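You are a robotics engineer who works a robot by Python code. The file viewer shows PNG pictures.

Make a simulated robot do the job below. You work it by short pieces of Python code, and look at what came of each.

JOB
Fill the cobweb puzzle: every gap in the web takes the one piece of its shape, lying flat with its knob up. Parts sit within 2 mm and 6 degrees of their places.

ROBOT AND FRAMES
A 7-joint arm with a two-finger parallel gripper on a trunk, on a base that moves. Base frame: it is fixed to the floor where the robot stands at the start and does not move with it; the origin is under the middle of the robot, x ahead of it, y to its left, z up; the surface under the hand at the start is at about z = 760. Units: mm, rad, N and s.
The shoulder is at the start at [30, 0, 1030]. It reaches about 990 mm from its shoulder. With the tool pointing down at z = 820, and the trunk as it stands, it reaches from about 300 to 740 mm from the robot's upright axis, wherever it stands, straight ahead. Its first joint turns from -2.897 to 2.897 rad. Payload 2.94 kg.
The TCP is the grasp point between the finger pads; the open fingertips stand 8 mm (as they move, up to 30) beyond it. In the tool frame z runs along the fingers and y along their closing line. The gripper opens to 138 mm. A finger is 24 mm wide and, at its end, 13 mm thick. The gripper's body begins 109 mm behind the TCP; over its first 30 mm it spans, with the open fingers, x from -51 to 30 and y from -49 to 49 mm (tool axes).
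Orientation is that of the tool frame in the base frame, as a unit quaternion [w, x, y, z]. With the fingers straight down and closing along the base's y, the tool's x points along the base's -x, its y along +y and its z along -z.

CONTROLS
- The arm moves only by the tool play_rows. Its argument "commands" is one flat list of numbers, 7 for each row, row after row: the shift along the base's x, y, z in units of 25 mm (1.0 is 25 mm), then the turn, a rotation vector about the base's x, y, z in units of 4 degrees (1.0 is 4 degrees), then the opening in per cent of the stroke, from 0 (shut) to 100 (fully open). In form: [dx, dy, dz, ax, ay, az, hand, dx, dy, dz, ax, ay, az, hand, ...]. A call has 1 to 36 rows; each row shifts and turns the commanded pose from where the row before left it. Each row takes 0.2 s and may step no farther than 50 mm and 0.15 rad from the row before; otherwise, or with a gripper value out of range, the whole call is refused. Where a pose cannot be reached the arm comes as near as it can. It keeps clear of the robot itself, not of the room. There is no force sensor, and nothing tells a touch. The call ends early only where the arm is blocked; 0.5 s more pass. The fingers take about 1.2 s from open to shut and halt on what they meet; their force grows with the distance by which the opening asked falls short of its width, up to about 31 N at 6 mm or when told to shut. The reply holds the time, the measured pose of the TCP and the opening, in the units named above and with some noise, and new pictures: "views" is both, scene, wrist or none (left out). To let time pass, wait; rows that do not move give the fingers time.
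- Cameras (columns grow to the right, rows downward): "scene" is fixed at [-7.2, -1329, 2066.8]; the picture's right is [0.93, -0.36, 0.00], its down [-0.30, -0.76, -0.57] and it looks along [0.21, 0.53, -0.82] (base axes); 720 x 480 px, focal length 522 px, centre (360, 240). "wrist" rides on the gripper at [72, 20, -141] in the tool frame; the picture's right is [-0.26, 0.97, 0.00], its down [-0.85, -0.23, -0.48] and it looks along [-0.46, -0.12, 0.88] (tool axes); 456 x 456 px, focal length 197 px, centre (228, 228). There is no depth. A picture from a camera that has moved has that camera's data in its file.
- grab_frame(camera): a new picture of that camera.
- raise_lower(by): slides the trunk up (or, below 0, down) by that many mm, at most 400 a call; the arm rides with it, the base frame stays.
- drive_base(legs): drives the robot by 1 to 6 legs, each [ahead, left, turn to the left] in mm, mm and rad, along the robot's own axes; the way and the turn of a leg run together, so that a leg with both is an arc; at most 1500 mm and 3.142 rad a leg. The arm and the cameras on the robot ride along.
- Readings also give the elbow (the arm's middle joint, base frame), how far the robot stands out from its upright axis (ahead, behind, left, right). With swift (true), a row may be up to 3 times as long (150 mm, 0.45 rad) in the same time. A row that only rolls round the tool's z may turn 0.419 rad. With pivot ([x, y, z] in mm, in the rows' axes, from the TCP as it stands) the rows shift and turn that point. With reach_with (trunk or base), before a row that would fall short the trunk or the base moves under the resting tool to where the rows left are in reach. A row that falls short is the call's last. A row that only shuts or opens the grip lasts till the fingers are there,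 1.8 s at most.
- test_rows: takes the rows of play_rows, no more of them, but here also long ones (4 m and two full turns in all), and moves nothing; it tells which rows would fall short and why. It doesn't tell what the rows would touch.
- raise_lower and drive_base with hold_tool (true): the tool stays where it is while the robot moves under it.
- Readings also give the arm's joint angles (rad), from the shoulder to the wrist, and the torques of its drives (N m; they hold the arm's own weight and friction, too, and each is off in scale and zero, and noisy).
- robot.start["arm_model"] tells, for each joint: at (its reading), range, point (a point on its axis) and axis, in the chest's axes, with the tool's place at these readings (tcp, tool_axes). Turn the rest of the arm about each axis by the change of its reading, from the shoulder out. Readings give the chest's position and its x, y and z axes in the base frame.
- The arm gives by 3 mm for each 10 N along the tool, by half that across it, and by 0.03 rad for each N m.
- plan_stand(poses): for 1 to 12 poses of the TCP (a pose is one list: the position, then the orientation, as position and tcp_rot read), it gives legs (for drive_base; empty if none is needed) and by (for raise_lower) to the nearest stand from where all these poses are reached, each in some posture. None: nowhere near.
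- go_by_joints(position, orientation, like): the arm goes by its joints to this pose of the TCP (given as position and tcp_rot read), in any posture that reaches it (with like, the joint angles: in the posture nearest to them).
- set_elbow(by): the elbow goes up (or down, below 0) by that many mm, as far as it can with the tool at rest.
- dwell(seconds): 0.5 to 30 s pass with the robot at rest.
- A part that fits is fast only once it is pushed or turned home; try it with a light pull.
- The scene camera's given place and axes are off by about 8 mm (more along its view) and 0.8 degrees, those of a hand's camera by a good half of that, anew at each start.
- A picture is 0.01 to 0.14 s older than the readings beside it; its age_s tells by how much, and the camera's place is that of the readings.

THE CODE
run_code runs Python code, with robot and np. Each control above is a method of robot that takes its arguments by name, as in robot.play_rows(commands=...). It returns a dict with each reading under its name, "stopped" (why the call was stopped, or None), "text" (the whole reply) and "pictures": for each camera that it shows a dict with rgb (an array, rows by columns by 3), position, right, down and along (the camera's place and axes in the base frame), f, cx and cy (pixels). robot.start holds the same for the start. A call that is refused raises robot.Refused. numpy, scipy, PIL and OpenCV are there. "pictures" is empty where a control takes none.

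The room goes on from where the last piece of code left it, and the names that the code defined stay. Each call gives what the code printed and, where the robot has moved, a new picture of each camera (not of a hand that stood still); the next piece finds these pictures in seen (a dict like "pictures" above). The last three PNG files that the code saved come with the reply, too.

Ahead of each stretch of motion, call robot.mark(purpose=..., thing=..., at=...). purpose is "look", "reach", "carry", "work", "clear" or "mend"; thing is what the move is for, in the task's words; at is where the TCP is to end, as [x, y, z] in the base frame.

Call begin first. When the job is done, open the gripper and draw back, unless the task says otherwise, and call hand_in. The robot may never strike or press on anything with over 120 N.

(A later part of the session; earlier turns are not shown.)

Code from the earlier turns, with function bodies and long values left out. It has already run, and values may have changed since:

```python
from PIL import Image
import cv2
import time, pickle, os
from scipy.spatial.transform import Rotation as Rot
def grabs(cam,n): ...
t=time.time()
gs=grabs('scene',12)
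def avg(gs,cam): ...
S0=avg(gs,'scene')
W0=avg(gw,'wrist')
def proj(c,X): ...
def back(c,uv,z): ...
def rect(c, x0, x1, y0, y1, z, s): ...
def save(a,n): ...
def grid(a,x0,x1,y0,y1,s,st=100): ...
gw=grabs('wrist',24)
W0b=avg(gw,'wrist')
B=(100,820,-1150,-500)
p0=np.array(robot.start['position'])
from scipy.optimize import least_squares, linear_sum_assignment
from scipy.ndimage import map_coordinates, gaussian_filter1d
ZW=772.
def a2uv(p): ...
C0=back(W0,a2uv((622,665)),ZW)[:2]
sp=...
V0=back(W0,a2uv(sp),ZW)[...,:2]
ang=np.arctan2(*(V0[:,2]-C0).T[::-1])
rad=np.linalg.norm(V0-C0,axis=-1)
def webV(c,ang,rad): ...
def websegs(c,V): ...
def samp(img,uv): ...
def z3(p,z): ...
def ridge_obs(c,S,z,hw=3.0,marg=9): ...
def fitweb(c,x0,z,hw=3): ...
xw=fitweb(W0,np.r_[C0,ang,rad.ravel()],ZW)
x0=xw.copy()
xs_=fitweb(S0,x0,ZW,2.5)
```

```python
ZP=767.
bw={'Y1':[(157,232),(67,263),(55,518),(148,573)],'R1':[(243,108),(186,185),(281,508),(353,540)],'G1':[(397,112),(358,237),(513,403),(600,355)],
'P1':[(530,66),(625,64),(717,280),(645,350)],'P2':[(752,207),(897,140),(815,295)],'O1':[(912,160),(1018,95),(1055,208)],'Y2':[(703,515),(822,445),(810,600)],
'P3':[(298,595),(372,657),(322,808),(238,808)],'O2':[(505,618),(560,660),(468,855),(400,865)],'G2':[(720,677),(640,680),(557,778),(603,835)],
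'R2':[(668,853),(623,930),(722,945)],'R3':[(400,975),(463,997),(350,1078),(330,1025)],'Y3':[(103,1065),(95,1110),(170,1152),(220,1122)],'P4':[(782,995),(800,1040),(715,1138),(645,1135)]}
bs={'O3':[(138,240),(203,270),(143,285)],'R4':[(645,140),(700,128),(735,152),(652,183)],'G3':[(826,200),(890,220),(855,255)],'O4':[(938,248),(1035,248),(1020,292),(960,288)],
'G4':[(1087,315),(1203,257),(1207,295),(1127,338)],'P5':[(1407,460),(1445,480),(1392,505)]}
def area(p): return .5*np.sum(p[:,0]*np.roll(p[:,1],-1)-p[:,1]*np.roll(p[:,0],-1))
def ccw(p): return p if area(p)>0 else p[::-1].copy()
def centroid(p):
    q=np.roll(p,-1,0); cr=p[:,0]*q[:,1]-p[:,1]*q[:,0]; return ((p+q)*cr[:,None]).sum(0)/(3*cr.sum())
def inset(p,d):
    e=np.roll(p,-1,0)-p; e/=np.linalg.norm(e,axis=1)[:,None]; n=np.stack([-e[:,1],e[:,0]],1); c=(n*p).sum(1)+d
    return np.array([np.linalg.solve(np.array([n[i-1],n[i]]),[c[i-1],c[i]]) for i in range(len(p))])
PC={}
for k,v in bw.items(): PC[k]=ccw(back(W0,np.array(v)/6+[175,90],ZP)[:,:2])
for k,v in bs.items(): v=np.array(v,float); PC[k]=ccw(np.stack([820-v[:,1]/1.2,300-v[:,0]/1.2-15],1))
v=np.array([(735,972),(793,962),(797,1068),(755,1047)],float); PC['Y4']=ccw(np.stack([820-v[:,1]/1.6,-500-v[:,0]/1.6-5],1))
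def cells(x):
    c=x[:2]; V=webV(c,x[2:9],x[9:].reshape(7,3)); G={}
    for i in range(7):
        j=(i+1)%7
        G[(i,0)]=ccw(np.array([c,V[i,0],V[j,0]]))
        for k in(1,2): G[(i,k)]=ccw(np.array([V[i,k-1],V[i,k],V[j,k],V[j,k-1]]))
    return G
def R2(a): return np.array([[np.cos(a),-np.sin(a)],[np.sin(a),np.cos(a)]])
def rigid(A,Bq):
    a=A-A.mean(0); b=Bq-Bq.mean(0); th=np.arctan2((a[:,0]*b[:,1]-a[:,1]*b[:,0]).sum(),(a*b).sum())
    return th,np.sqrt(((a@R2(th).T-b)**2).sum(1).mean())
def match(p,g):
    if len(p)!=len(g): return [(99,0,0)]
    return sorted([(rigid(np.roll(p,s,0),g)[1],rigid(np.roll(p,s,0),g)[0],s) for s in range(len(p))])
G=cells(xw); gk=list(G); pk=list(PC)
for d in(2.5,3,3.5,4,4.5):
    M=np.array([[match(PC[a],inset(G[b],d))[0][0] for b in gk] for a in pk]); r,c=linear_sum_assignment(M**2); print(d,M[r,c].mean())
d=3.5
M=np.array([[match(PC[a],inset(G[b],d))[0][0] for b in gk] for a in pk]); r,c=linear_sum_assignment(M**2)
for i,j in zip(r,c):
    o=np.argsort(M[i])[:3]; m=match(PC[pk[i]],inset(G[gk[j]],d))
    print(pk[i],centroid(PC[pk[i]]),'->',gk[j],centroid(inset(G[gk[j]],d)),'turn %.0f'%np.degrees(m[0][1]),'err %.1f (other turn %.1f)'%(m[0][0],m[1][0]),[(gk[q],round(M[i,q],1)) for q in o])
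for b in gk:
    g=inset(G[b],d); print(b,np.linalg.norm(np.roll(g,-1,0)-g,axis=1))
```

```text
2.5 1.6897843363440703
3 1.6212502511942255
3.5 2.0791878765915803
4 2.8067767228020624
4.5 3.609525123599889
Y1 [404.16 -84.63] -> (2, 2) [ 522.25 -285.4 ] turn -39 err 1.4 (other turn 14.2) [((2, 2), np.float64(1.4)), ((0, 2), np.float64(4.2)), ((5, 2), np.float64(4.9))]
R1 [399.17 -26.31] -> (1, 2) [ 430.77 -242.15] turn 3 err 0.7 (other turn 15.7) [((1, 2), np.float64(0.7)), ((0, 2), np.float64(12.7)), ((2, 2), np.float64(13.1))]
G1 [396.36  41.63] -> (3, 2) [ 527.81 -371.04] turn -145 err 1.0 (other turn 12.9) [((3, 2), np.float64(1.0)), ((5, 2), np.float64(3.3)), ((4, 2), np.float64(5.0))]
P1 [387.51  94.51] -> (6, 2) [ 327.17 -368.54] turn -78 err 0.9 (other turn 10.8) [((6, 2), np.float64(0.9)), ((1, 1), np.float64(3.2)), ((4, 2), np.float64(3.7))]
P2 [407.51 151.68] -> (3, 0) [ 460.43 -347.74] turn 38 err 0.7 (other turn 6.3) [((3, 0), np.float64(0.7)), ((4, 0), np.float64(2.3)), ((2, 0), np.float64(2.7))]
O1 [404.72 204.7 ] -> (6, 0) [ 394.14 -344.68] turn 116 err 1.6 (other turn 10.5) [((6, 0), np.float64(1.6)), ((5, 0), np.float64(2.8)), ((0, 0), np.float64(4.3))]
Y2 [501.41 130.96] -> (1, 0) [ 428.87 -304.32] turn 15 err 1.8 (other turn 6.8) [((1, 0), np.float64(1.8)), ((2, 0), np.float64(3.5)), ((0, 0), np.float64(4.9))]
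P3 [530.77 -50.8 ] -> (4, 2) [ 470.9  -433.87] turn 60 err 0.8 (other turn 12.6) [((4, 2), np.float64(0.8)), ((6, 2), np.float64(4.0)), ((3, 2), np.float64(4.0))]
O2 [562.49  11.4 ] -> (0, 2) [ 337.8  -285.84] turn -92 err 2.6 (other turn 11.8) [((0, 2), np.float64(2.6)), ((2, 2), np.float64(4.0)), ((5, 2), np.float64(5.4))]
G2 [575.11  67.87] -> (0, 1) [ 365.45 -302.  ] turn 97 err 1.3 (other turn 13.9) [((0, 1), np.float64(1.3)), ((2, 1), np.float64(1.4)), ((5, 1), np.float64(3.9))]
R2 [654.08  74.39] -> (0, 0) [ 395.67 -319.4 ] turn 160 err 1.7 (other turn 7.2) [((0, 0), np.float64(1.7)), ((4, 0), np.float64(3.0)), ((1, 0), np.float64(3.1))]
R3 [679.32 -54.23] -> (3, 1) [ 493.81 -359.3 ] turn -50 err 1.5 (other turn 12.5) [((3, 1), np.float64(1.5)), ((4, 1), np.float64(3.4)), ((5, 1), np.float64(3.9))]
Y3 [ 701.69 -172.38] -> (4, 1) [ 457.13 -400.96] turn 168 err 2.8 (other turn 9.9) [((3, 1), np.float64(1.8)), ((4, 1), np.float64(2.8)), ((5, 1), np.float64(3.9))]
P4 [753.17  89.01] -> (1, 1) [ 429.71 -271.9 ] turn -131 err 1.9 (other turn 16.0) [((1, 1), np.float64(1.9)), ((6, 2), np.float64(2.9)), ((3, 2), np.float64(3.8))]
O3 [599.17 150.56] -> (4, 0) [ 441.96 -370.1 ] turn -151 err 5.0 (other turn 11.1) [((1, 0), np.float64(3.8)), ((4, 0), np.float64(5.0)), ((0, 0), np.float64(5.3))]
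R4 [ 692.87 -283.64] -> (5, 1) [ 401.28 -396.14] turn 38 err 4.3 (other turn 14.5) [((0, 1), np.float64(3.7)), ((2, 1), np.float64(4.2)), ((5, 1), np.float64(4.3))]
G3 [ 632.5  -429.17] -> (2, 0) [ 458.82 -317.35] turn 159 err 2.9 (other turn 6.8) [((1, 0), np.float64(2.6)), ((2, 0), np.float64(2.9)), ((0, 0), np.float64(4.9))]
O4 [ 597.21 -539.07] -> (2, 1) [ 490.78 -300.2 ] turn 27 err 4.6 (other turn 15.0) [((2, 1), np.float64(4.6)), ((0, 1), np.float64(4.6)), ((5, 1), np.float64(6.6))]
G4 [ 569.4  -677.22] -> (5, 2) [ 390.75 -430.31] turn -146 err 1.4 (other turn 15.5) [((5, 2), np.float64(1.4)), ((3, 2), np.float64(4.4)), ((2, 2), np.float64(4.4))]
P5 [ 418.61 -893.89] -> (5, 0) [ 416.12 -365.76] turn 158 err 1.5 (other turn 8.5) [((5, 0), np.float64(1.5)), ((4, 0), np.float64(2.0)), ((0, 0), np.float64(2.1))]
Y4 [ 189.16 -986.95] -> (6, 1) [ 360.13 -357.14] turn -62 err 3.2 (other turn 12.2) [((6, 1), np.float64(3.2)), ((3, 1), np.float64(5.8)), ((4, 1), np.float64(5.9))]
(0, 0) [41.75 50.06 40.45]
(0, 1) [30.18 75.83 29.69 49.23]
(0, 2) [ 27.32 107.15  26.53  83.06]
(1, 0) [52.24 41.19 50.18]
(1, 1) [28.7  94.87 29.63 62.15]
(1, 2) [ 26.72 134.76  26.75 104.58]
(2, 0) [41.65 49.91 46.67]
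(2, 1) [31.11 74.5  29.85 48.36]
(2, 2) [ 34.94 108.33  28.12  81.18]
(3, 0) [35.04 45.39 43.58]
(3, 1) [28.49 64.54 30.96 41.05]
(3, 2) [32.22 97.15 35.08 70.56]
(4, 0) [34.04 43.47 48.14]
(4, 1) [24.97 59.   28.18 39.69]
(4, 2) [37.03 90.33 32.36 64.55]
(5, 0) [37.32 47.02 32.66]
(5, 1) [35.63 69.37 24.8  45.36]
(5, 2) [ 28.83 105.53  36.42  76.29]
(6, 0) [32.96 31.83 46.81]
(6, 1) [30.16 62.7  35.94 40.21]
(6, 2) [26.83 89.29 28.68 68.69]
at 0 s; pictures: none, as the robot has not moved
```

```python
ASG={pk[i]:gk[j] for i,j in zip(r,c)}
R0=np.diag([-1.,1,-1])
def q2R(q): return Rot.from_quat([q[1],q[2],q[3],q[0]]).as_matrix()
def Rz(a): return Rot.from_rotvec([0,0,a]).as_matrix()
def yaw_tilt(Rm):
    D=Rm@R0.T; y=np.arctan2(D[1,0]-D[0,1],D[0,0]+D[1,1]); return y,Rot.from_matrix(D@Rz(-y)).as_rotvec()
ST={'cmd':np.array([432.0,-20.6,1044.3,0.0]),'open':138.,'last':robot.start}
LOG=[]
def path_rows(wps,vmax=45.,wmax=8.2,acc=16.,blend=30.,vend=None):
    """wps: list of (x,y,z,yaw_deg,opening_mm); corners are rounded; returns poses per row"""
    Pw=np.array([[*ST['cmd'],ST['open']]]+[list(w) for w in wps],float)
    sc=np.array([1,1,1,vmax/wmax,0.])
    pts=[Pw[0]]
    for i in range(1,len(Pw)-1):
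        a,b,c=Pw[i-1],Pw[i],Pw[i+1]
        la=np.linalg.norm((b-a)*sc); lc=np.linalg.norm((c-b)*sc)
        if min(la,lc)<1e-6: pts.append(b); continue
        p=b+(a-b)*min(blend/la,.5); q=b+(c-b)*min(blend/lc,.5)
        for t in np.linspace(0,1,12): pts.append((1-t)**2*p+2*t*(1-t)*b+t*t*q)
    pts.append(Pw[-1]); pts=np.array(pts)
    d=np.diff(pts,axis=0); ds=np.maximum(np.linalg.norm(d[:,:3],axis=1),np.abs(d[:,3])*vmax/wmax)+1e-9
    s=np.r_[0,np.cumsum(ds)]; L=s[-1]
    n=1
    while True:
        k=np.arange(n)+.5; v=np.minimum(vmax,np.minimum(acc*(k+.2),(vend or acc)*(n-k+.1)))
        if v.sum()>=L: break
        n+=1
    ss=np.cumsum(v)*L/v.sum()
    return np.stack([np.interp(ss,s,pts[:,j]) for j in range(5)],1)
def to_cmds(poses):
    prev=ST['cmd'].copy(); out=[]
    for p in poses:
        d=p[:4]-prev; prev=p[:4]
        out+= [d[0]/25,d[1]/25,d[2]/25,0,0,d[3]/4,float(np.clip(p[4]/1.38,0,100))]
    return [float(x) for x in out]
def play(poses,quiet=False):
    poses=np.array(poses,float)
    for i in range(0,len(poses),36):
        ch=poses[i:i+36]
        r=robot.play_rows(commands=to_cmds(ch),views='none')
        ST['cmd']=ch[-1,:4].copy(); ST['open']=ch[-1,4]; ST['last']=r
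        LOG.append((ST['cmd'].copy(),{k:v for k,v in r.items() if k!='pictures'}))
        if r['stopped']: print('STOPPED',r['text']); raise RuntimeError(r['stopped'])
    y,t=yaw_tilt(q2R(r['tcp_rot']))
    if not quiet: print('t=%.1f rows %d cmd'%(r['clock'],len(poses)),ST['cmd'],'err',np.array(r['position'])-ST['cmd'][:3],'yawerr %.2f'%((np.degrees(y)-ST['cmd'][3]+180)%360-180),'tilt',np.degrees(t[:2]),'open',r['opening'])
    return r
VIEWS=[]
def look(tag,n=8):
    g=grabs('wrist',n); v=avg(g[1:],'wrist'); v['tag']=tag; v['read']={k:x for k,x in ST['last'].items() if k not in('pictures',)}; v['cmd']=ST['cmd'].copy()
    v['spread']=np.ptp([x['pictures']['wrist']['position'] for x in g],axis=0)
    VIEWS.append(v); return v
W0['tag']='start'; W0['read']={k:x for k,x in robot.start.items() if k!='pictures'}; W0['cmd']=ST['cmd'].copy(); VIEWS.append(W0)
def show(v,n='v.png',box=(0,456,0,456),s=2.6):
    save(cv2.resize(np.asarray(v['rgb'],np.float32)[box[2]:box[3],box[0]:box[1]],None,fx=s,fy=s,interpolation=cv2.INTER_CUBIC),n)
robot.mark(purpose='reach',thing='long red puzzle piece',at=[399,-26,855])
r=play(path_rows([(399,-26,855,0,40)]))
print(r['text'])
v=look('pre R1',16); show(v); print(v['position'],v['spread'],v['right'],v['down'],v['along'])
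```

```text
t=1.8 rows 7 cmd [399. -26. 855.   0.] err [0.9 0.3 1.2] yawerr 0.00 tilt [0.   0.11] open 40.4
clock: 1.8
position: [399.9, -25.7, 856.2]
tcp_rot: [-0.001, 0.0, 1.0, 0.0]
opening: 40.4
joint angles: [0.038, 0.237, -0.033, 2.197, 0.009, 0.712, -0.077]
joint torques: [-0.37, -10.71, -1.03, -6.22, -0.07, -0.02, 0.15]
elbow: [149.0, -8.6, 1372.4]
joints allow a turn about the tool's z of: [4.014, -4.014]
trunk travel left (down, up): [-250.0, 204.0]
robot x, y, heading: [-3.2, -2.4, 0.003]
stands out: [451.0, 283.0, 283.0, 283.0]
chest position: [0.2, -0.6, 1030.0]
chest axes: [[1.0, 0.0, 0.0], [0.0, 1.0, 0.0], [0.0, 0.0, 1.0]]
[327.9  -5.6 998. ] [0. 0. 0.] [ 0.26  0.96 -0.  ] [ 0.85 -0.23  0.47] [ 0.45 -0.13 -0.88]
at 2 s; pictures: scene, wrist, v.png
```

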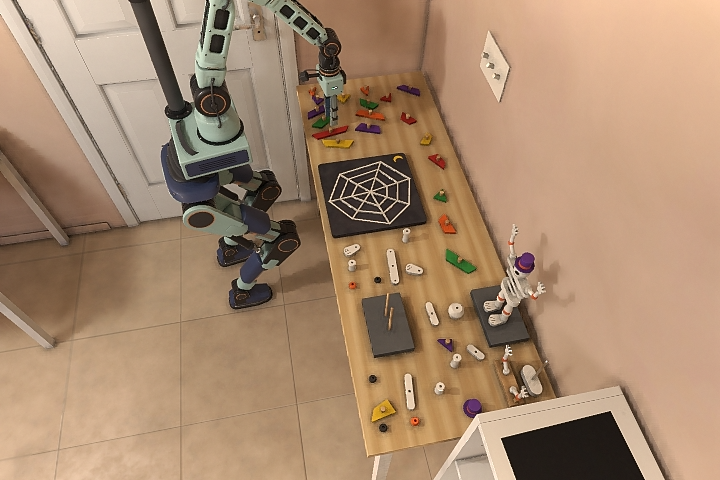

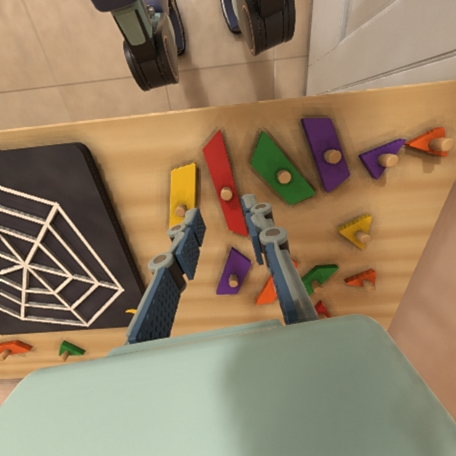

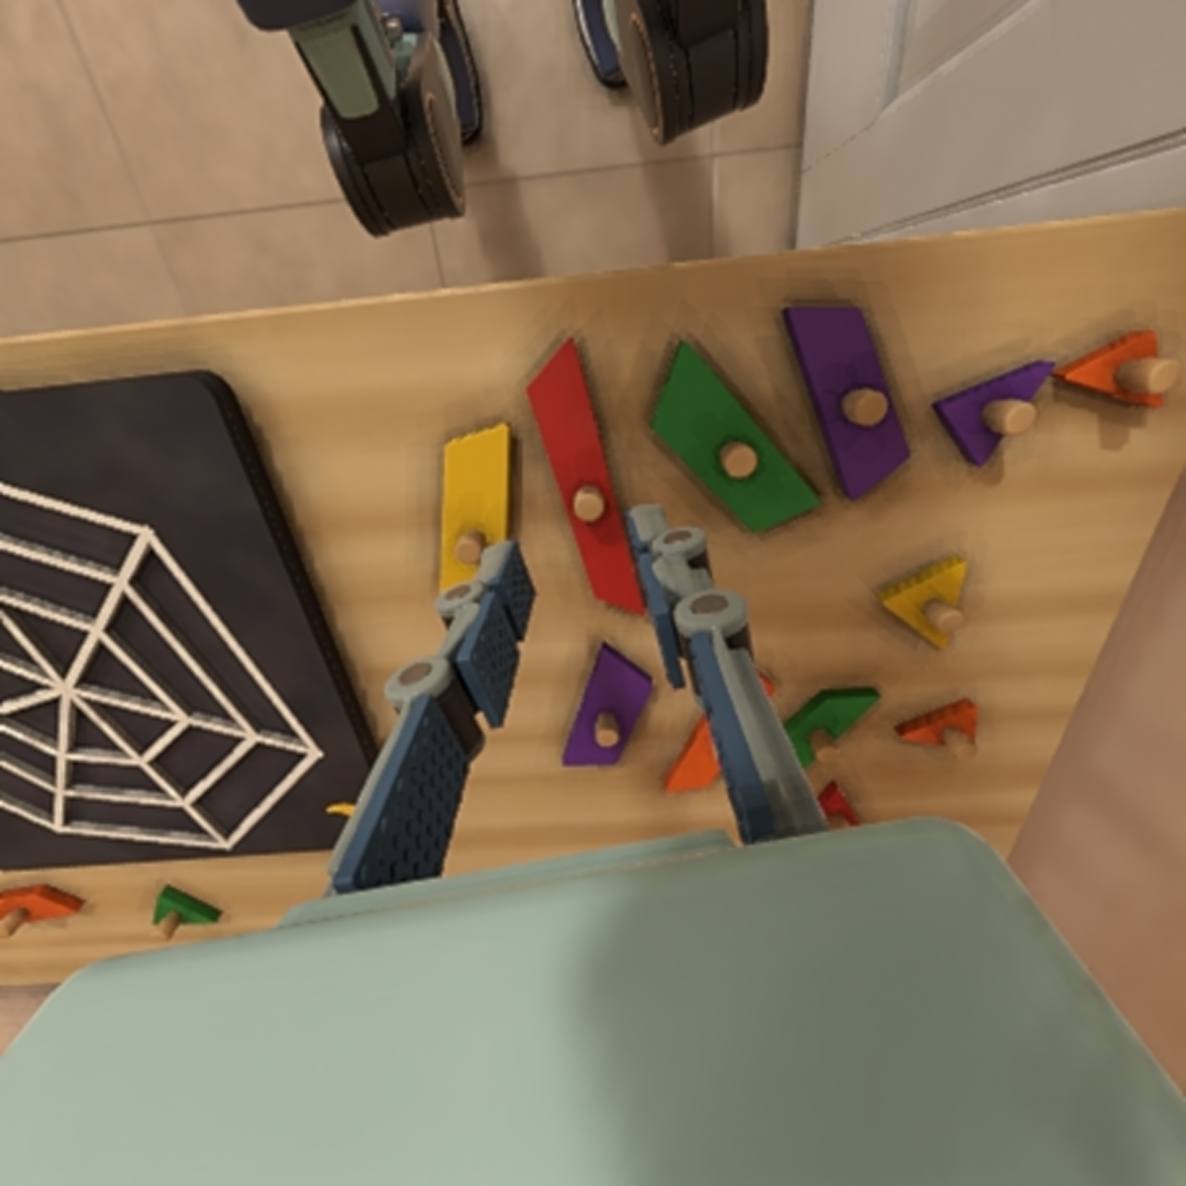

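```python
v=VIEWS[1]; g=grabs('wrist',20); v['rgb']=(v['rgb']*15+avg(g,'wrist')['rgb']*20)/35
def gam(v,g=.7):
    w=dict(v); w['rgb']=255*(np.clip(v['rgb'],0,255)/255)**g; return w
show(gam(v),'a.png',(155,295,120,290),8)
show(gam(v,.6),'b.png',(0,150,135,340),7)
show(gam(v),'c.png',(290,456,105,310),7)
np.set_printoptions(precision=4)
for w in VIEWS:
    Rt=q2R(w['read']['tcp_rot']); print(Rt.T@(w['position']-w['read']['position']),Rt.T@w['right'],Rt.T@w['down'],Rt.T@w['along'])
np.set_printoptions(precision=2)
```

```text
[  72.8419   20.8544 -141.4   ] [-0.2588  0.966  -0.0013] [-0.8498 -0.2282 -0.4752] [-0.4592 -0.1219  0.8799]
[  72.2835   20.1    -141.6557] [-0.2631  0.9648  0.0012] [-0.8507 -0.2314 -0.4721] [-0.4552 -0.1252  0.8816]
at 2 s; pictures: a.png, b.png, c.png
```

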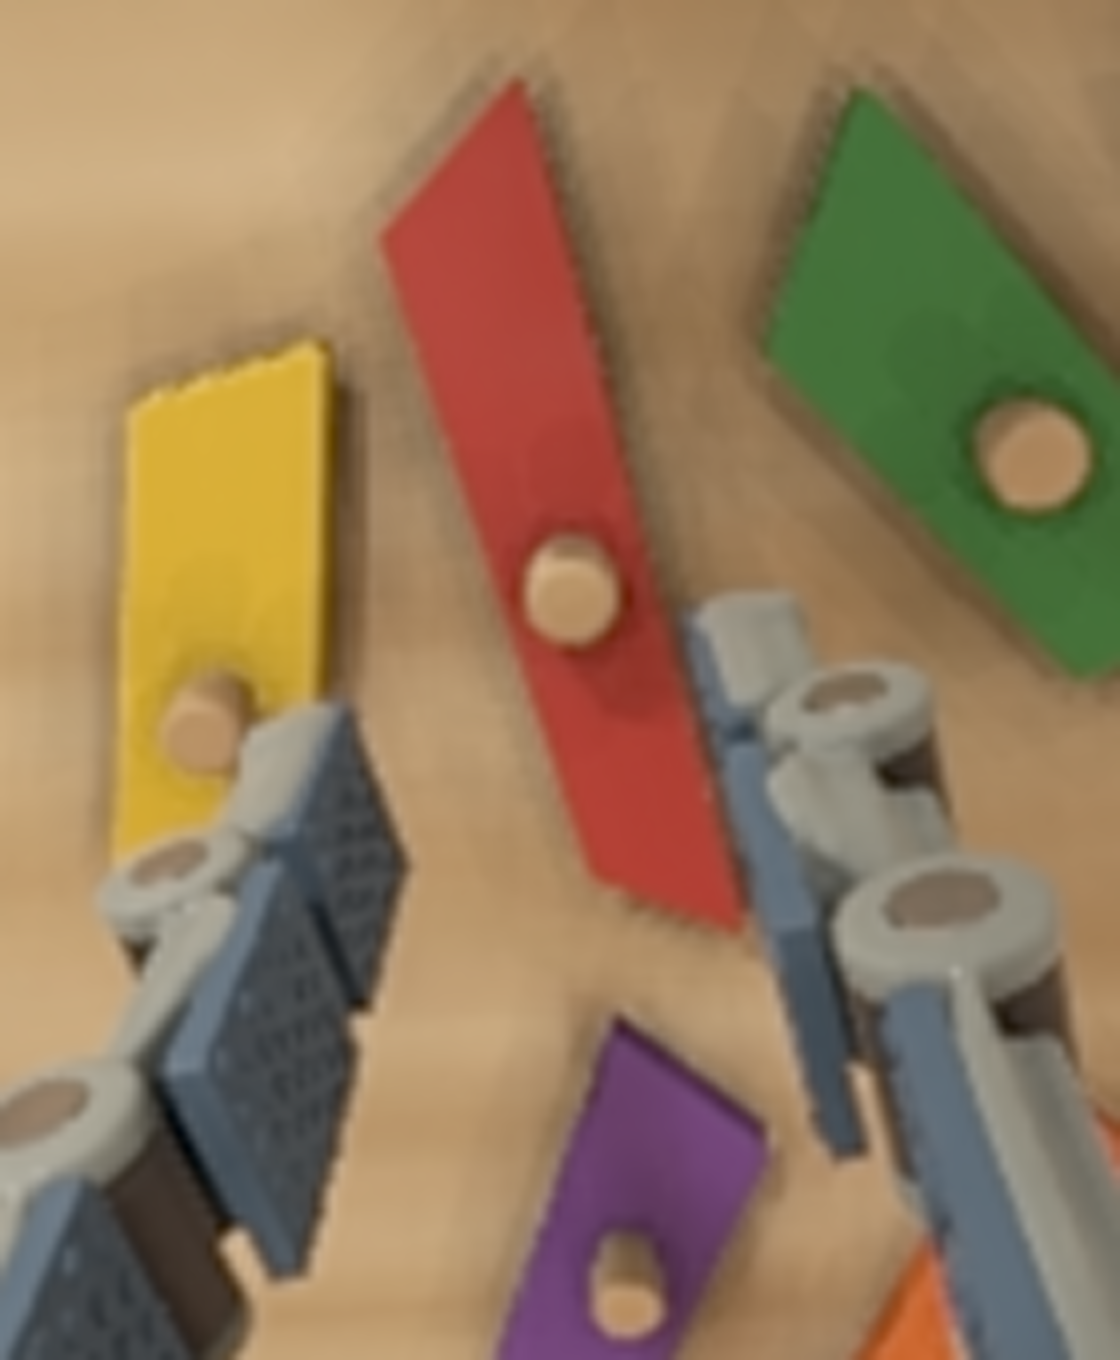

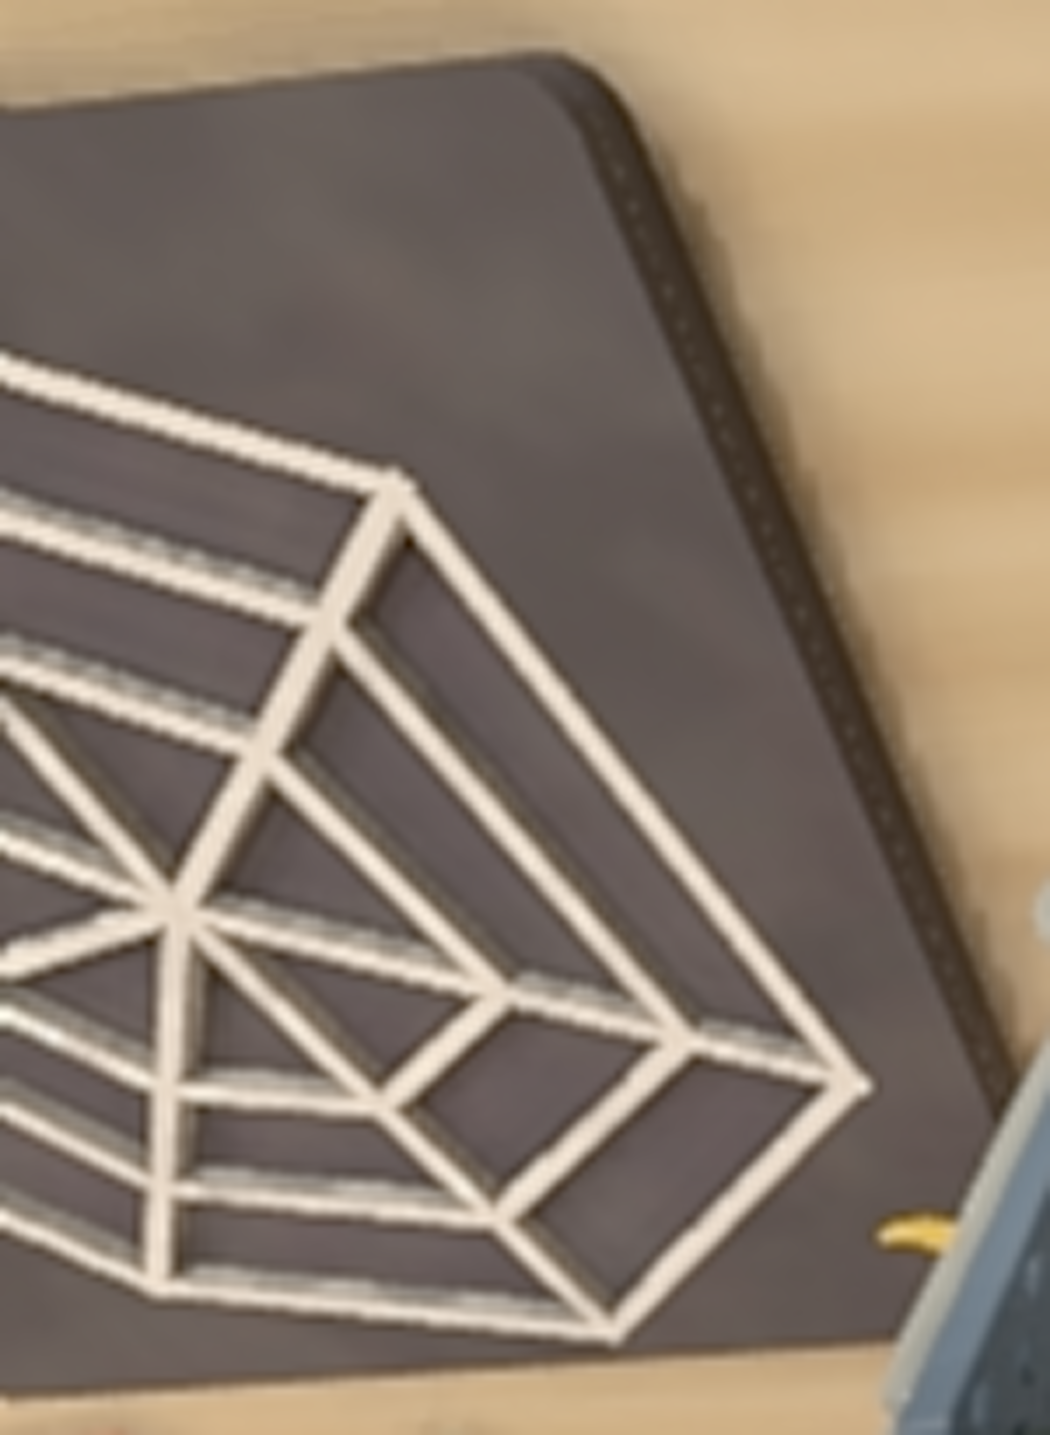

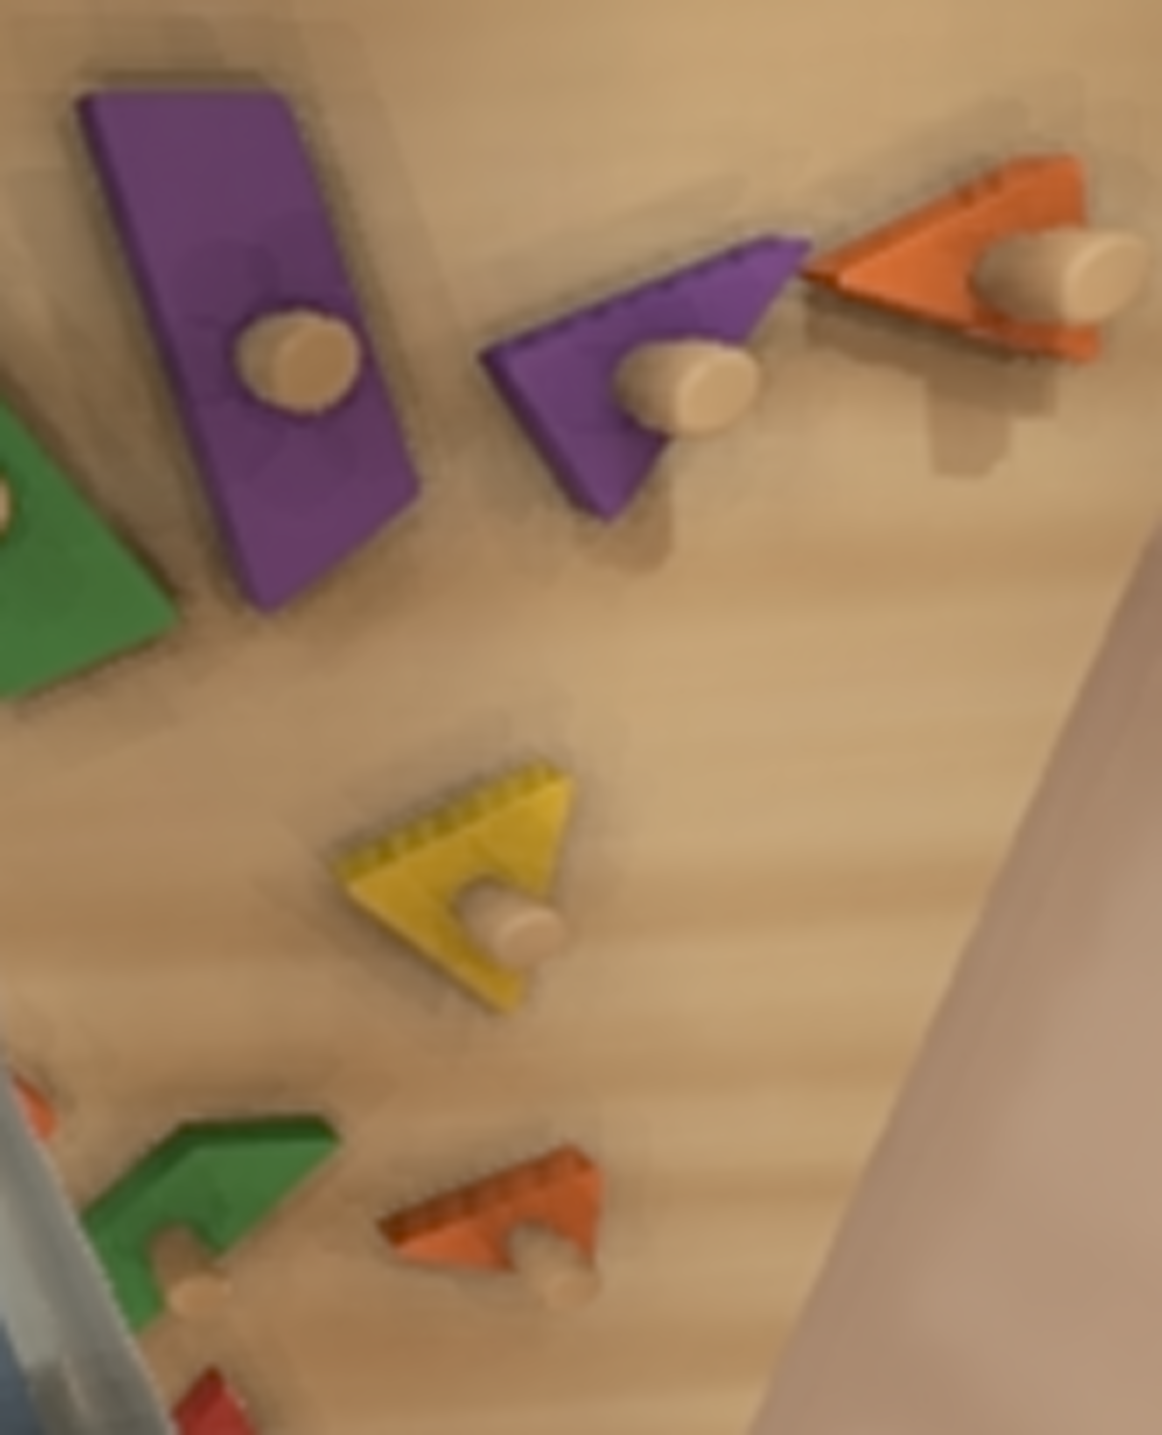

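```python
from scipy.ndimage import spline_filter
def prep(v):
    if 'sp' not in v: v['sp']=[spline_filter(np.asarray(v['rgb'][...,k],float),3,mode='nearest') for k in range(3)]
def sampc(v,uv):
    prep(v); return np.stack([map_coordinates(s,[uv[...,1]-.5,uv[...,0]-.5],order=3,mode='nearest',prefilter=False) for s in v['sp']],-1)
def camd(v,he,dv=None):
    """corrected camera: he = mount error (camera axes; mm, mrad), dv = error of this view (base axes; mm, mrad)"""
    M=np.stack([v['right'],v['down'],v['along']],1); U,_,Vt=np.linalg.svd(M); M=U@Vt
    p=v['position']+M@he[:3]; M=M@Rot.from_rotvec(he[3:6]*1e-3).as_matrix()
    if dv is not None: p=p+dv[:3]; M=Rot.from_rotvec(dv[3:6]*1e-3).as_matrix()@M
    return dict(position=p,right=M[:,0],down=M[:,1],along=M[:,2],f=v['f']*(1+(he[6]*1e-3 if len(he)>6 else 0)),cx=v['cx'],cy=v['cy'],rgb=v['rgb'])
def profiles(v,c,A,Bq,nout,hw,marg,step=1.5):
    """profiles across the 3D edge A-Bq; nout: outward 3D direction"""
    if min((A-c['position'])@c['along'],(Bq-c['position'])@c['along'])<30: return None
    L=np.linalg.norm(Bq-A)
    if L<2*marg+1: return None
    a=A+(Bq-A)*marg/L; b=Bq-(Bq-A)*marg/L; ua,ub=proj(c,a),proj(c,b); l=np.linalg.norm(ub-ua)
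    if l<1 or l>1500: return None
    n=max(int(l/step),2); uv=ua+np.linspace(0,1,n)[:,None]*(ub-ua); d=(ub-ua)/l; nn=np.array([-d[1],d[0]])
    if (proj(c,a+nout)-ua)@nn<0: nn=-nn
    H,Wd=v['rgb'].shape[:2]
    uv=uv[(uv[:,0]>6)&(uv[:,0]<Wd-6)&(uv[:,1]>6)&(uv[:,1]<H-6)]
    if len(uv)==0: return None
    s=np.arange(-hw-2,hw+2.01,.25)
    pr=np.mean([sampc(v,uv[:,None]+s[None,:,None]*nn+o*d) for o in(-.8,0,.8)],0)
    return uv,nn,s,pr
def peak(g,s,hw):
    m=np.abs(s)<=hw; gg=np.where(m,g,-1e9); i=int(np.argmax(gg))
    if g[i]<g[i-1] or g[i]<g[i+1]: return None
    return i,s[i]+.25*.5*(g[i-1]-g[i+1])/(g[i-1]-2*g[i]+g[i+1]-1e-9)
def iswhite(p): return p.min()>135 and p[2]>.72*p[0] and p[0]>p[2]+4 and p[0]>=p[1]+2
def web_edges(x,w):
    """top edges of the threads: the pockets' rims and the outside of the outer ring. returns A,B,normal pointing off the thread"""
    G=cells(x); A=[];Bq=[];N=[];K=[]
    for k in gk:
        p=inset(G[k],w); q=np.roll(p,-1,0); e=q-p; e/=np.linalg.norm(e,axis=1)[:,None]
        A+=list(p);Bq+=list(q);N+=list(np.stack([-e[:,1],e[:,0]],1));K+=[k]*len(p)
    p=inset(ccw(webV(x[:2],x[2:9],x[9:30].reshape(7,3))[:,2]),-w); q=np.roll(p,-1,0); e=q-p; e/=np.linalg.norm(e,axis=1)[:,None]
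    A+=list(p);Bq+=list(q);N+=list(-np.stack([-e[:,1],e[:,0]],1));K+=[None]*7
    return np.array(A),np.array(Bq),np.array(N),K
FILLED={}
def web_obs(v,c,x,w,z,hw=1.5,mask=None,maxd=330):
    A,Bq,N,K=web_edges(x,w); obs=[]
    for j in range(len(A)):
        if K[j] in v.get('filled',()): continue
        if np.linalg.norm(z3((A[j]+Bq[j])/2,z)-c['position'])>maxd: continue
        o=profiles(v,c,z3(A[j],z),z3(Bq[j],z),z3(N[j],0),hw,3)
        if o is None: continue
        uv,nn,s,pr=o
        wall=(K[j] is not None) and (c['position'][:2]-A[j])@N[j]>0
        for q,p in zip(uv,pr):
            if mask is not None and mask[int(q[1]),int(q[0])]: continue
            l=p.mean(1); g=-np.gradient(l,.25); k=peak(g,s,hw)
            if k is None: continue
            i,t=k
            if g[i]<40 or not iswhite(p[i-5]) or l[min(i+6,len(l)-1)]>.42*l[i-5] : continue
            po=p[min(i+7,len(l)-1)]
            if po.max()-po.min()>28 or po[2]>po[0]+6: continue
            obs.append((j,*(q+nn*t),wall))
    return np.array(obs).reshape(-1,4)
def linedist(c,A,Bq,N,uv):
    a=proj(c,A); b=proj(c,Bq); d=b-a; d/=np.linalg.norm(d,axis=1)[:,None]; nn=np.stack([-d[:,1],d[:,0]],1)
    nn*=np.sign(((proj(c,A+N)-a)*nn).sum(1))[:,None]
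    return ((uv-a)*nn).sum(1)
COL={'R':(160,38,36),'G':(42,98,36),'P':(88,40,108),'O':(205,80,28),'Y':(205,155,30)}
def chroma(p): 
    p=np.asarray(p,float)+8; return p/p.sum(-1,keepdims=True)
def iscol(p,col,tol=.075): return np.linalg.norm(chroma(p)-chroma(COL[col]),axis=-1)<tol
def piece_obs(v,c,poly,zt,zb,col,hw=2.,mask=None,marg=3,both=True):
    """outline of the piece: top edge where the side faces away, bottom edge where it faces the camera"""
    obs=[]; q_=np.roll(poly,-1,0)
    for j in range(len(poly)):
        e=q_[j]-poly[j]; e/=np.linalg.norm(e); n=np.array([e[1],-e[0]])
        bot=(c['position'][:2]-poly[j])@n>0
        if bot and not both: continue
        z=zb if bot else zt
        o=profiles(v,c,z3(poly[j],z),z3(q_[j],z),z3(n,0),hw,marg)
        if o is None: continue
        uv,nn,s,pr=o
        for q,p in zip(uv,pr):
            if mask is not None and mask[int(q[1]),int(q[0])]: continue
            dp=np.gradient(p,.25,axis=0); g=np.linalg.norm(dp,axis=1)
            ins=iscol(p,col); ok=np.roll(ins,6)&~np.roll(ins,-6)
            k=peak(np.where(ok,g,g*.2),s,hw)
            if k is None or not ok[k[0]-1:k[0]+2].all() or g[k[0]]<14: continue
            obs.append((j,*(q+nn*k[1]),bot))
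    return np.array(obs).reshape(-1,4)
def piece_res(c,poly,zt,zb,o):
    j=o[:,0].astype(int); q=np.roll(poly,-1,0); e=q-poly; e/=np.linalg.norm(e,axis=1)[:,None]; n=np.stack([e[:,1],-e[:,0]],1)
    z=np.where(o[:,3]>0,zb,zt)
    return linedist(c,z3(poly[j],z),z3(q[j],z),z3(n[j],0),o[:,1:3])
def draw(v,lines=(),pts=(),box=(0,456,0,456),s=2.6,n='v.png',g=.8):
    im=255*(np.clip(v['rgb'],0,255)/255)**g
    im=np.clip(cv2.resize(np.asarray(im,np.float32)[box[2]:box[3],box[0]:box[1]],None,fx=s,fy=s,interpolation=cv2.INTER_CUBIC),0,255).astype(np.uint8).copy()
    T=lambda u:np.round(((np.asarray(u)-[box[0],box[2]])*s-.5)*16).astype(np.int32)
    for l,col in lines: cv2.polylines(im,[T(l)],True,col,1,cv2.LINE_AA,4)
    for p,col in pts:
        for u in p: cv2.circle(im,tuple(int(t) for t in T(u)),20,col,-1,cv2.LINE_AA,4)
    Image.fromarray(im).save(n); return im
# rough two-view triangulation of a few clear points
def tri(cs,uvs):
    A=np.zeros((3,3));b=np.zeros(3)
    for c,u in zip(cs,uvs):
        d=c['along']+(u[0]-c['cx'])/c['f']*c['right']+(u[1]-c['cy'])/c['f']*c['down']; d/=np.linalg.norm(d); Pm=np.eye(3)-np.outer(d,d); A+=Pm;b+=Pm@c['position']
    X=np.linalg.solve(A,b); return X,[np.linalg.norm(proj(c,X)-u) for c,u in zip(cs,uvs)]
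v=VIEWS[1]
for nm,u0,u1 in [('web centre',proj(W0,z3(xw[:2],ZW)),np.array((177,912))/7+[0,135]),('web C',a2uv((1057,803)),np.array((853,1082))/7+[0,135]),('web B',a2uv((808,352)),np.array((395,490))/7+[0,135]),
  ('P2 knob',np.array((840,215))/6+[175,90],np.array((718,387))/7+[290,105]),('O1 knob',np.array((1020,153))/6+[175,90],np.array((1103,275))/7+[290,105]),('P2 tip',np.array((897,140))/6+[175,90],np.array((812,243))/7+[290,105]),
  ('Y2 tip',np.array((822,447))/6+[175,90],np.array((572,778))/7+[290,105]),('P3 knob',np.array((302,735))/6+[175,90],np.array((627,1310))/8+[155,120])]:
    print(nm,*tri([W0,v],[u0,u1]))
print([ (k,v['rgb'][int(u[1]),int(u[0])]) for k in('R1','G1','P1','O1','Y1') for u in [proj(v,z3(centroid(PC[k])*.6+.4*PC[k][0],ZP))]])
```

```text
web centre [ 425.46 -333.97  774.34] [np.float64(0.32592172243819545), np.float64(0.4598048704623416)]
web C [ 506.32 -225.9   772.01] [np.float64(0.44110119581870016), np.float64(0.619689236155026)]
web B [ 357.68 -228.98  775.39] [np.float64(0.16583507307394527), np.float64(0.22089843478837462)]
P2 knob [407.17 152.62 780.53] [np.float64(0.16241992689848725), np.float64(0.27776298198618066)]
O1 knob [404.83 205.1  780.56] [np.float64(0.15604481370806236), np.float64(0.30736114981818935)]
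P2 tip [393.39 176.38 764.43] [np.float64(0.3715871432903017), np.float64(0.6740495883614475)]
Y2 tip [481.4  148.78 761.76] [np.float64(0.394325739174968), np.float64(0.6538522027384243)]
P3 knob [530.08 -52.24 782.3 ] [np.float64(0.3248101369664792), np.float64(0.48192714287935184)]
[('R1', array([149.29,  39.14,  30.91], dtype=float32)), ('G1', array([39.63, 79.09, 30.77], dtype=float32)), ('P1', array([64.46, 32.06, 64.2 ], dtype=float32)), ('O1', array([127.71,  84.77,  48.31], dtype=float32)), ('Y1', array([202.46, 149.17,  28.31], dtype=float32))]
at 2 s; pictures: none, as the robot has not moved
```

```python
def polymask(polys,dil=2):
    m=np.zeros((456,456),np.uint8)
    for p in polys: cv2.fillPoly(m,[np.round(np.array(p)).astype(np.int32)],1)
    return cv2.dilate(m,np.ones((2*dil+1,2*dil+1),np.uint8))>0
BODY=[(0,412),(20,378),(40,367),(108,353),(115,347),(278,318),(282,323),(355,314),(375,320),(456,420),(456,456),(0,456)]
VIEWS[0]['mask']=polymask([BODY,np.array([(150,935),(290,780),(385,710),(430,690),(468,750),(410,850),(325,960),(350,1050),(240,1085)])/3,np.array([(905,570),(955,560),(990,595),(1070,590),(1245,690),(1210,850),(1130,960),(980,950),(1050,790),(910,655)])/3])
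VIEWS[1]['mask']=polymask([BODY,np.array([(325,895),(385,680),(435,600),(485,548),(517,538),(538,595),(500,725),(440,880)])/2.6,np.array([(625,510),(662,502),(708,535),(748,600),(830,825),(740,845),(665,688)])/2.6])
def shape(k,x,d):
    g=inset(cells(x)[ASG[k]],d); return g-centroid(inset(cells(x)[ASG[k]],3.0))
def place(sh,pose): return sh@R2(pose[2]).T+pose[:2]
POSE={}
for k in PC:
    m=match(PC[k],inset(G[ASG[k]],3))[0]; sh=shape(k,xw,3); th=-m[1]; POSE[k]=np.r_[PC[k].mean(0)-R2(th)@sh.mean(0),th]
def knob_pts(c,ctr,r,z0,z1,n=40):
    a=np.arange(n)*2*np.pi/n; u=np.stack([np.cos(a),np.sin(a)],1); p=ctr+r*u
    far=((c['position'][:2]-p)*u).sum(1)<0
    return a,u,far
def knob_obs(v,c,ctr,r,z0,z1,col,hw=2.,mask=None):
    a,u,far=knob_pts(c,ctr,r,z0,z1); obs=[]
    for ai,ui,fi in zip(a,u,far):
        z=z1 if fi else z0; t=np.array([-ui[1],ui[0]]); p=ctr+r*ui
        q=proj(c,z3(p,z)); d=proj(c,z3(p+t*.5,z))-q; d/=np.linalg.norm(d); nn=np.array([-d[1],d[0]])
        if (proj(c,z3(p+ui,z))-q)@nn<0: nn=-nn
        if q.min()<6 or q.max()>450 or (mask is not None and mask[int(q[1]),int(q[0])]): continue
        s=np.arange(-hw-2,hw+2.01,.25); pr=sampc(v,q+s[:,None]*nn); g=np.linalg.norm(np.gradient(pr,.25,axis=0),axis=1)
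        ins=iscol(pr,col,.09); ok=~np.roll(ins,6)&np.roll(ins,-6); k=peak(np.where(ok,g,g*.2),s,hw)
        if k is None or not ok[k[0]] or g[k[0]]<14: continue
        obs.append((ai,*(q+nn*k[1]),fi))
    return np.array(obs).reshape(-1,4)
def knob_res(c,ctr,r,z0,z1,o):
    u=np.stack([np.cos(o[:,0]),np.sin(o[:,0])],1); t=np.stack([-u[:,1],u[:,0]],1); z=np.where(o[:,3]>0,z1,z0); p=ctr+r*u
    return linedist(c,z3(p,z),z3(p+.3*t,z),z3(u,0),o[:,1:3])
class Par:
    def __init__(s): s.v={}; s.prior={}
    def add(s,k,val,sig=None,mean=None):
        s.v[k]=np.atleast_1d(np.array(val,float)).copy()
        if sig is not None: s.prior[k]=(s.v[k].copy() if mean is None else np.atleast_1d(np.array(mean,float))*np.ones_like(s.v[k]),np.array(sig,float))
    def solve(s,blocks,free,fs=1.5,iters=6):
        """blocks: list of (fn(values)->weighted residuals, keys)"""
        idx={};n=0
        for k in free: idx[k]=np.arange(n,n+len(s.v[k])); n+=len(s.v[k])
        for it in range(iters):
            H=np.eye(n)*1e-6;b=np.zeros(n); allr=[]
            for fn,keys in blocks:
                r0=fn(s.v); allr.append(r0)
                ks=[k for k in keys if k in idx]
                if not ks or not len(r0): continue
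                J=[];ii=[]
                for k in ks:
                    for j in range(len(s.v[k])):
                        s.v[k][j]+=1e-4; J.append((fn(s.v)-r0)/1e-4); s.v[k][j]-=1e-4; ii.append(idx[k][j])
                J=np.array(J).T; w=1/(1+(r0/fs)**2); ii=np.array(ii)
                H[np.ix_(ii,ii)]+=J.T@(J*w[:,None]); b[ii]+=J.T@(w*r0)
            for k in free:
                if k in s.prior:
                    m,sg=s.prior[k]; H[idx[k],idx[k]]+=1/sg**2; b[idx[k]]+=(s.v[k]-m)/sg**2
            dx=-np.linalg.solve(H,b)
            for k in free: s.v[k]+=dx[idx[k]]
            if np.abs(dx).max()<2e-3: break
        sd=np.sqrt(np.diag(np.linalg.inv(H))); s.sd={k:sd[idx[k]] for k in free}; s.res=allr
M=Par(); M.add('he',np.zeros(7),[3,3,3,7,7,7,3]); M.add('web',xw,np.r_[20,20,[.1]*7,[3]*21]); M.add('zw',774,10); M.add('w',2,1); M.add('bw',0,.3)
M.add('zt',764,10); M.add('th',8,3); M.add('d',3,1); M.add('bp',0,.3); M.add('kr',6.5,2); M.add('kh',17,5)
for k in PC: M.add('p'+k,POSE[k],[20,20,.5]); M.add('k'+k,[0,0],[2,2])
SIG=.35
def view_blocks(i,pieces,hw,web=True,maxd=650):
    v=VIEWS[i]; dk='v%d'%i
    if dk not in M.v: M.add(dk,np.zeros(6),[.3,.3,.3,1.5,1.5,1.5])
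    P_=M.v; c=camd(v,P_['he'],P_[dk]); bl=[]; v['dbg']=[]
    if web:
        o=web_obs(v,c,P_['web'],P_['w'][0],P_['zw'][0],hw=min(hw,1.5),mask=v.get('mask'),maxd=maxd)
        if len(o)>10:
            def f(P_,o=o):
                A,Bq,N,K=web_edges(P_['web'],P_['w'][0]); j=o[:,0].astype(int); z=P_['zw'][0]
                return (linedist(camd(v,P_['he'],P_[dk]),z3(A[j],z),z3(Bq[j],z),z3(N[j],0),o[:,1:3])-P_['bw'])/SIG
            bl.append((f,['he',dk,'web','w','zw','bw'])); v['dbg'].append(o[:,1:3])
    for k in pieces:
        sh=shape(k,P_['web'],P_['d'][0]); poly=place(sh,P_['p'+k]); zt=P_['zt'][0]
        o=piece_obs(v,c,poly,zt,zt-P_['th'][0],k[0],hw,v.get('mask'))
        if len(o)>3:
            def f(P_,o=o,k=k):
                return (piece_res(camd(v,P_['he'],P_[dk]),place(shape(k,P_['web'],P_['d'][0]),P_['p'+k]),P_['zt'][0],P_['zt'][0]-P_['th'][0],o)-P_['bp'])/SIG/np.where(o[:,3]>0,2,1)
            bl.append((f,['he',dk,'web','d','zt','th','p'+k,'bp'])); v['dbg'].append(o[:,1:3])
        o=knob_obs(v,c,place(P_['k'+k],P_['p'+k]),P_['kr'][0],zt,zt+P_['kh'][0],k[0],hw,v.get('mask'))
        if len(o)>3:
            def f(P_,o=o,k=k):
                return knob_res(camd(v,P_['he'],P_[dk]),place(P_['k'+k],P_['p'+k]),P_['kr'][0],P_['zt'][0],P_['zt'][0]+P_['kh'][0],o)/SIG/np.where(o[:,3]>0,1.5,3)
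            bl.append((f,['he',dk,'zt','kr','kh','p'+k,'k'+k])); v['dbg'].append(o[:,1:3])
    return bl
def overlay(i,pieces,**kw):
    v=VIEWS[i]; P_=M.v; c=camd(v,P_['he'],P_.get('v%d'%i)); L=[]; Gc=cells(P_['web'])
    for k in gk: L.append((proj(c,z3(inset(Gc[k],P_['w'][0]),P_['zw'][0])),(0,255,255)))
    a=np.linspace(0,2*np.pi,24); u=np.stack([np.cos(a),np.sin(a)],1)
    for k in pieces:
        L.append((proj(c,z3(place(shape(k,P_['web'],P_['d'][0]),P_['p'+k]),P_['zt'][0])),(255,255,255)))
        L.append((proj(c,z3(place(P_['k'+k],P_['p'+k])+P_['kr'][0]*u,P_['zt'][0]+P_['kh'][0])),(0,0,255)))
    return draw(v,L,[(p,(0,255,0)) for p in v.get('dbg',[])],**kw)
near=['Y1','R1','G1','P1','P2','O1','Y2','P3']
M.v['web'][:2]=[425.5,-334]
t=time.time()
for hw in(3,2.5,1.5,1.2):
    bl=view_blocks(0,near,hw)+view_blocks(1,near,hw)
    free=['he','v0','v1','web','zw','w','zt','th','d','kr','kh']+['p'+k for k in near]+['k'+k for k in near]
    if hw==3: free.remove('web')
    M.solve(bl,free,iters=4)
    print(hw,time.time()-t,np.median(np.abs(np.concatenate(M.res)))*SIG*1.48)
for k in free: print(k,M.v[k],M.sd[k])
overlay(1,near,n='a.png',box=(0,456,100,350),s=3.5);overlay(0,near,n='b.png',box=(0,400,80,300),s=4)
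```

```text
3 7.6759936809539795 0.12638841400923367
2.5 24.479812145233154 0.12736488259150658
1.5 40.09623146057129 0.12118005538836513
1.2 55.124610900878906 0.12245159511134542
he [-0.    0.03  0.08  0.74  1.25 -2.06  0.44] [2.74 2.74 2.76 1.57 3.65 5.62 2.52]
v0 [ 0.05 -0.13 -0.01 -0.83  0.7  -0.87] [0.29 0.28 0.29 1.11 1.16 1.07]
v1 [-0.05  0.13  0.01  0.85 -0.67  0.98] [0.29 0.28 0.29 1.1  1.16 1.07]
web [ 426.73 -335.6     3.09    2.15    0.95    0.06   -0.75   -1.51   -2.42   64.5   102.47  137.1    51.94   89.84  124.75   63.13  100.58  136.18   59.03
   97.8   141.17   56.94   92.69  132.23   62.9    95.38  140.14   43.82   87.63  123.88] [3.52 2.99 0.01 0.01 0.01 0.01 0.01 0.01 0.01 0.34 0.34 0.39 0.24 0.32 0.42 0.27 0.33 0.43 0.27 0.34 0.47 0.31 0.39 0.52 0.43 0.43 0.56 0.27 0.31 0.39]
zw [772.23] [2.85]
w [2.71] [0.02]
zt [766.27] [2.86]
th [7.84] [0.46]
d [2.86] [0.07]
kr [6.1] [0.09]
kh [14.84] [0.48]
pY1 [403.71 -85.59   0.66] [2.84 2.81 0.  ]
pR1 [397.75 -26.28  -0.04] [2.79 2.79 0.  ]
pG1 [395.32  41.05   2.53] [2.8 2.8 0. ]
pP1 [387.95  96.66   1.36] [3.43 2.85 0.  ]
pP2 [406.04 154.03  -0.62] [2.97 2.87 0.01]
pO1 [404.1  204.59  -2.04] [3.1  2.91 0.01]
pY2 [500.89 130.31  -0.26] [2.95 3.03 0.01]
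pP3 [531.03 -52.46  -1.07] [2.94 3.08 0.01]
kY1 [-0.08  0.1 ] [0.24 0.3 ]
kR1 [ 0.26 -0.17] [0.23 0.16]
kG1 [-0.17 -1.02] [0.17 0.22]
kP1 [-1.3  -0.65] [0.92 1.79]
kP2 [1.24 0.65] [0.32 0.43]
kO1 [-1.29  0.09] [0.37 0.27]
kY2 [0.22 0.98] [0.34 0.42]
kP3 [-0.    0.93] [0.86 0.55]
at 2 s; pictures: a.png, b.png
```

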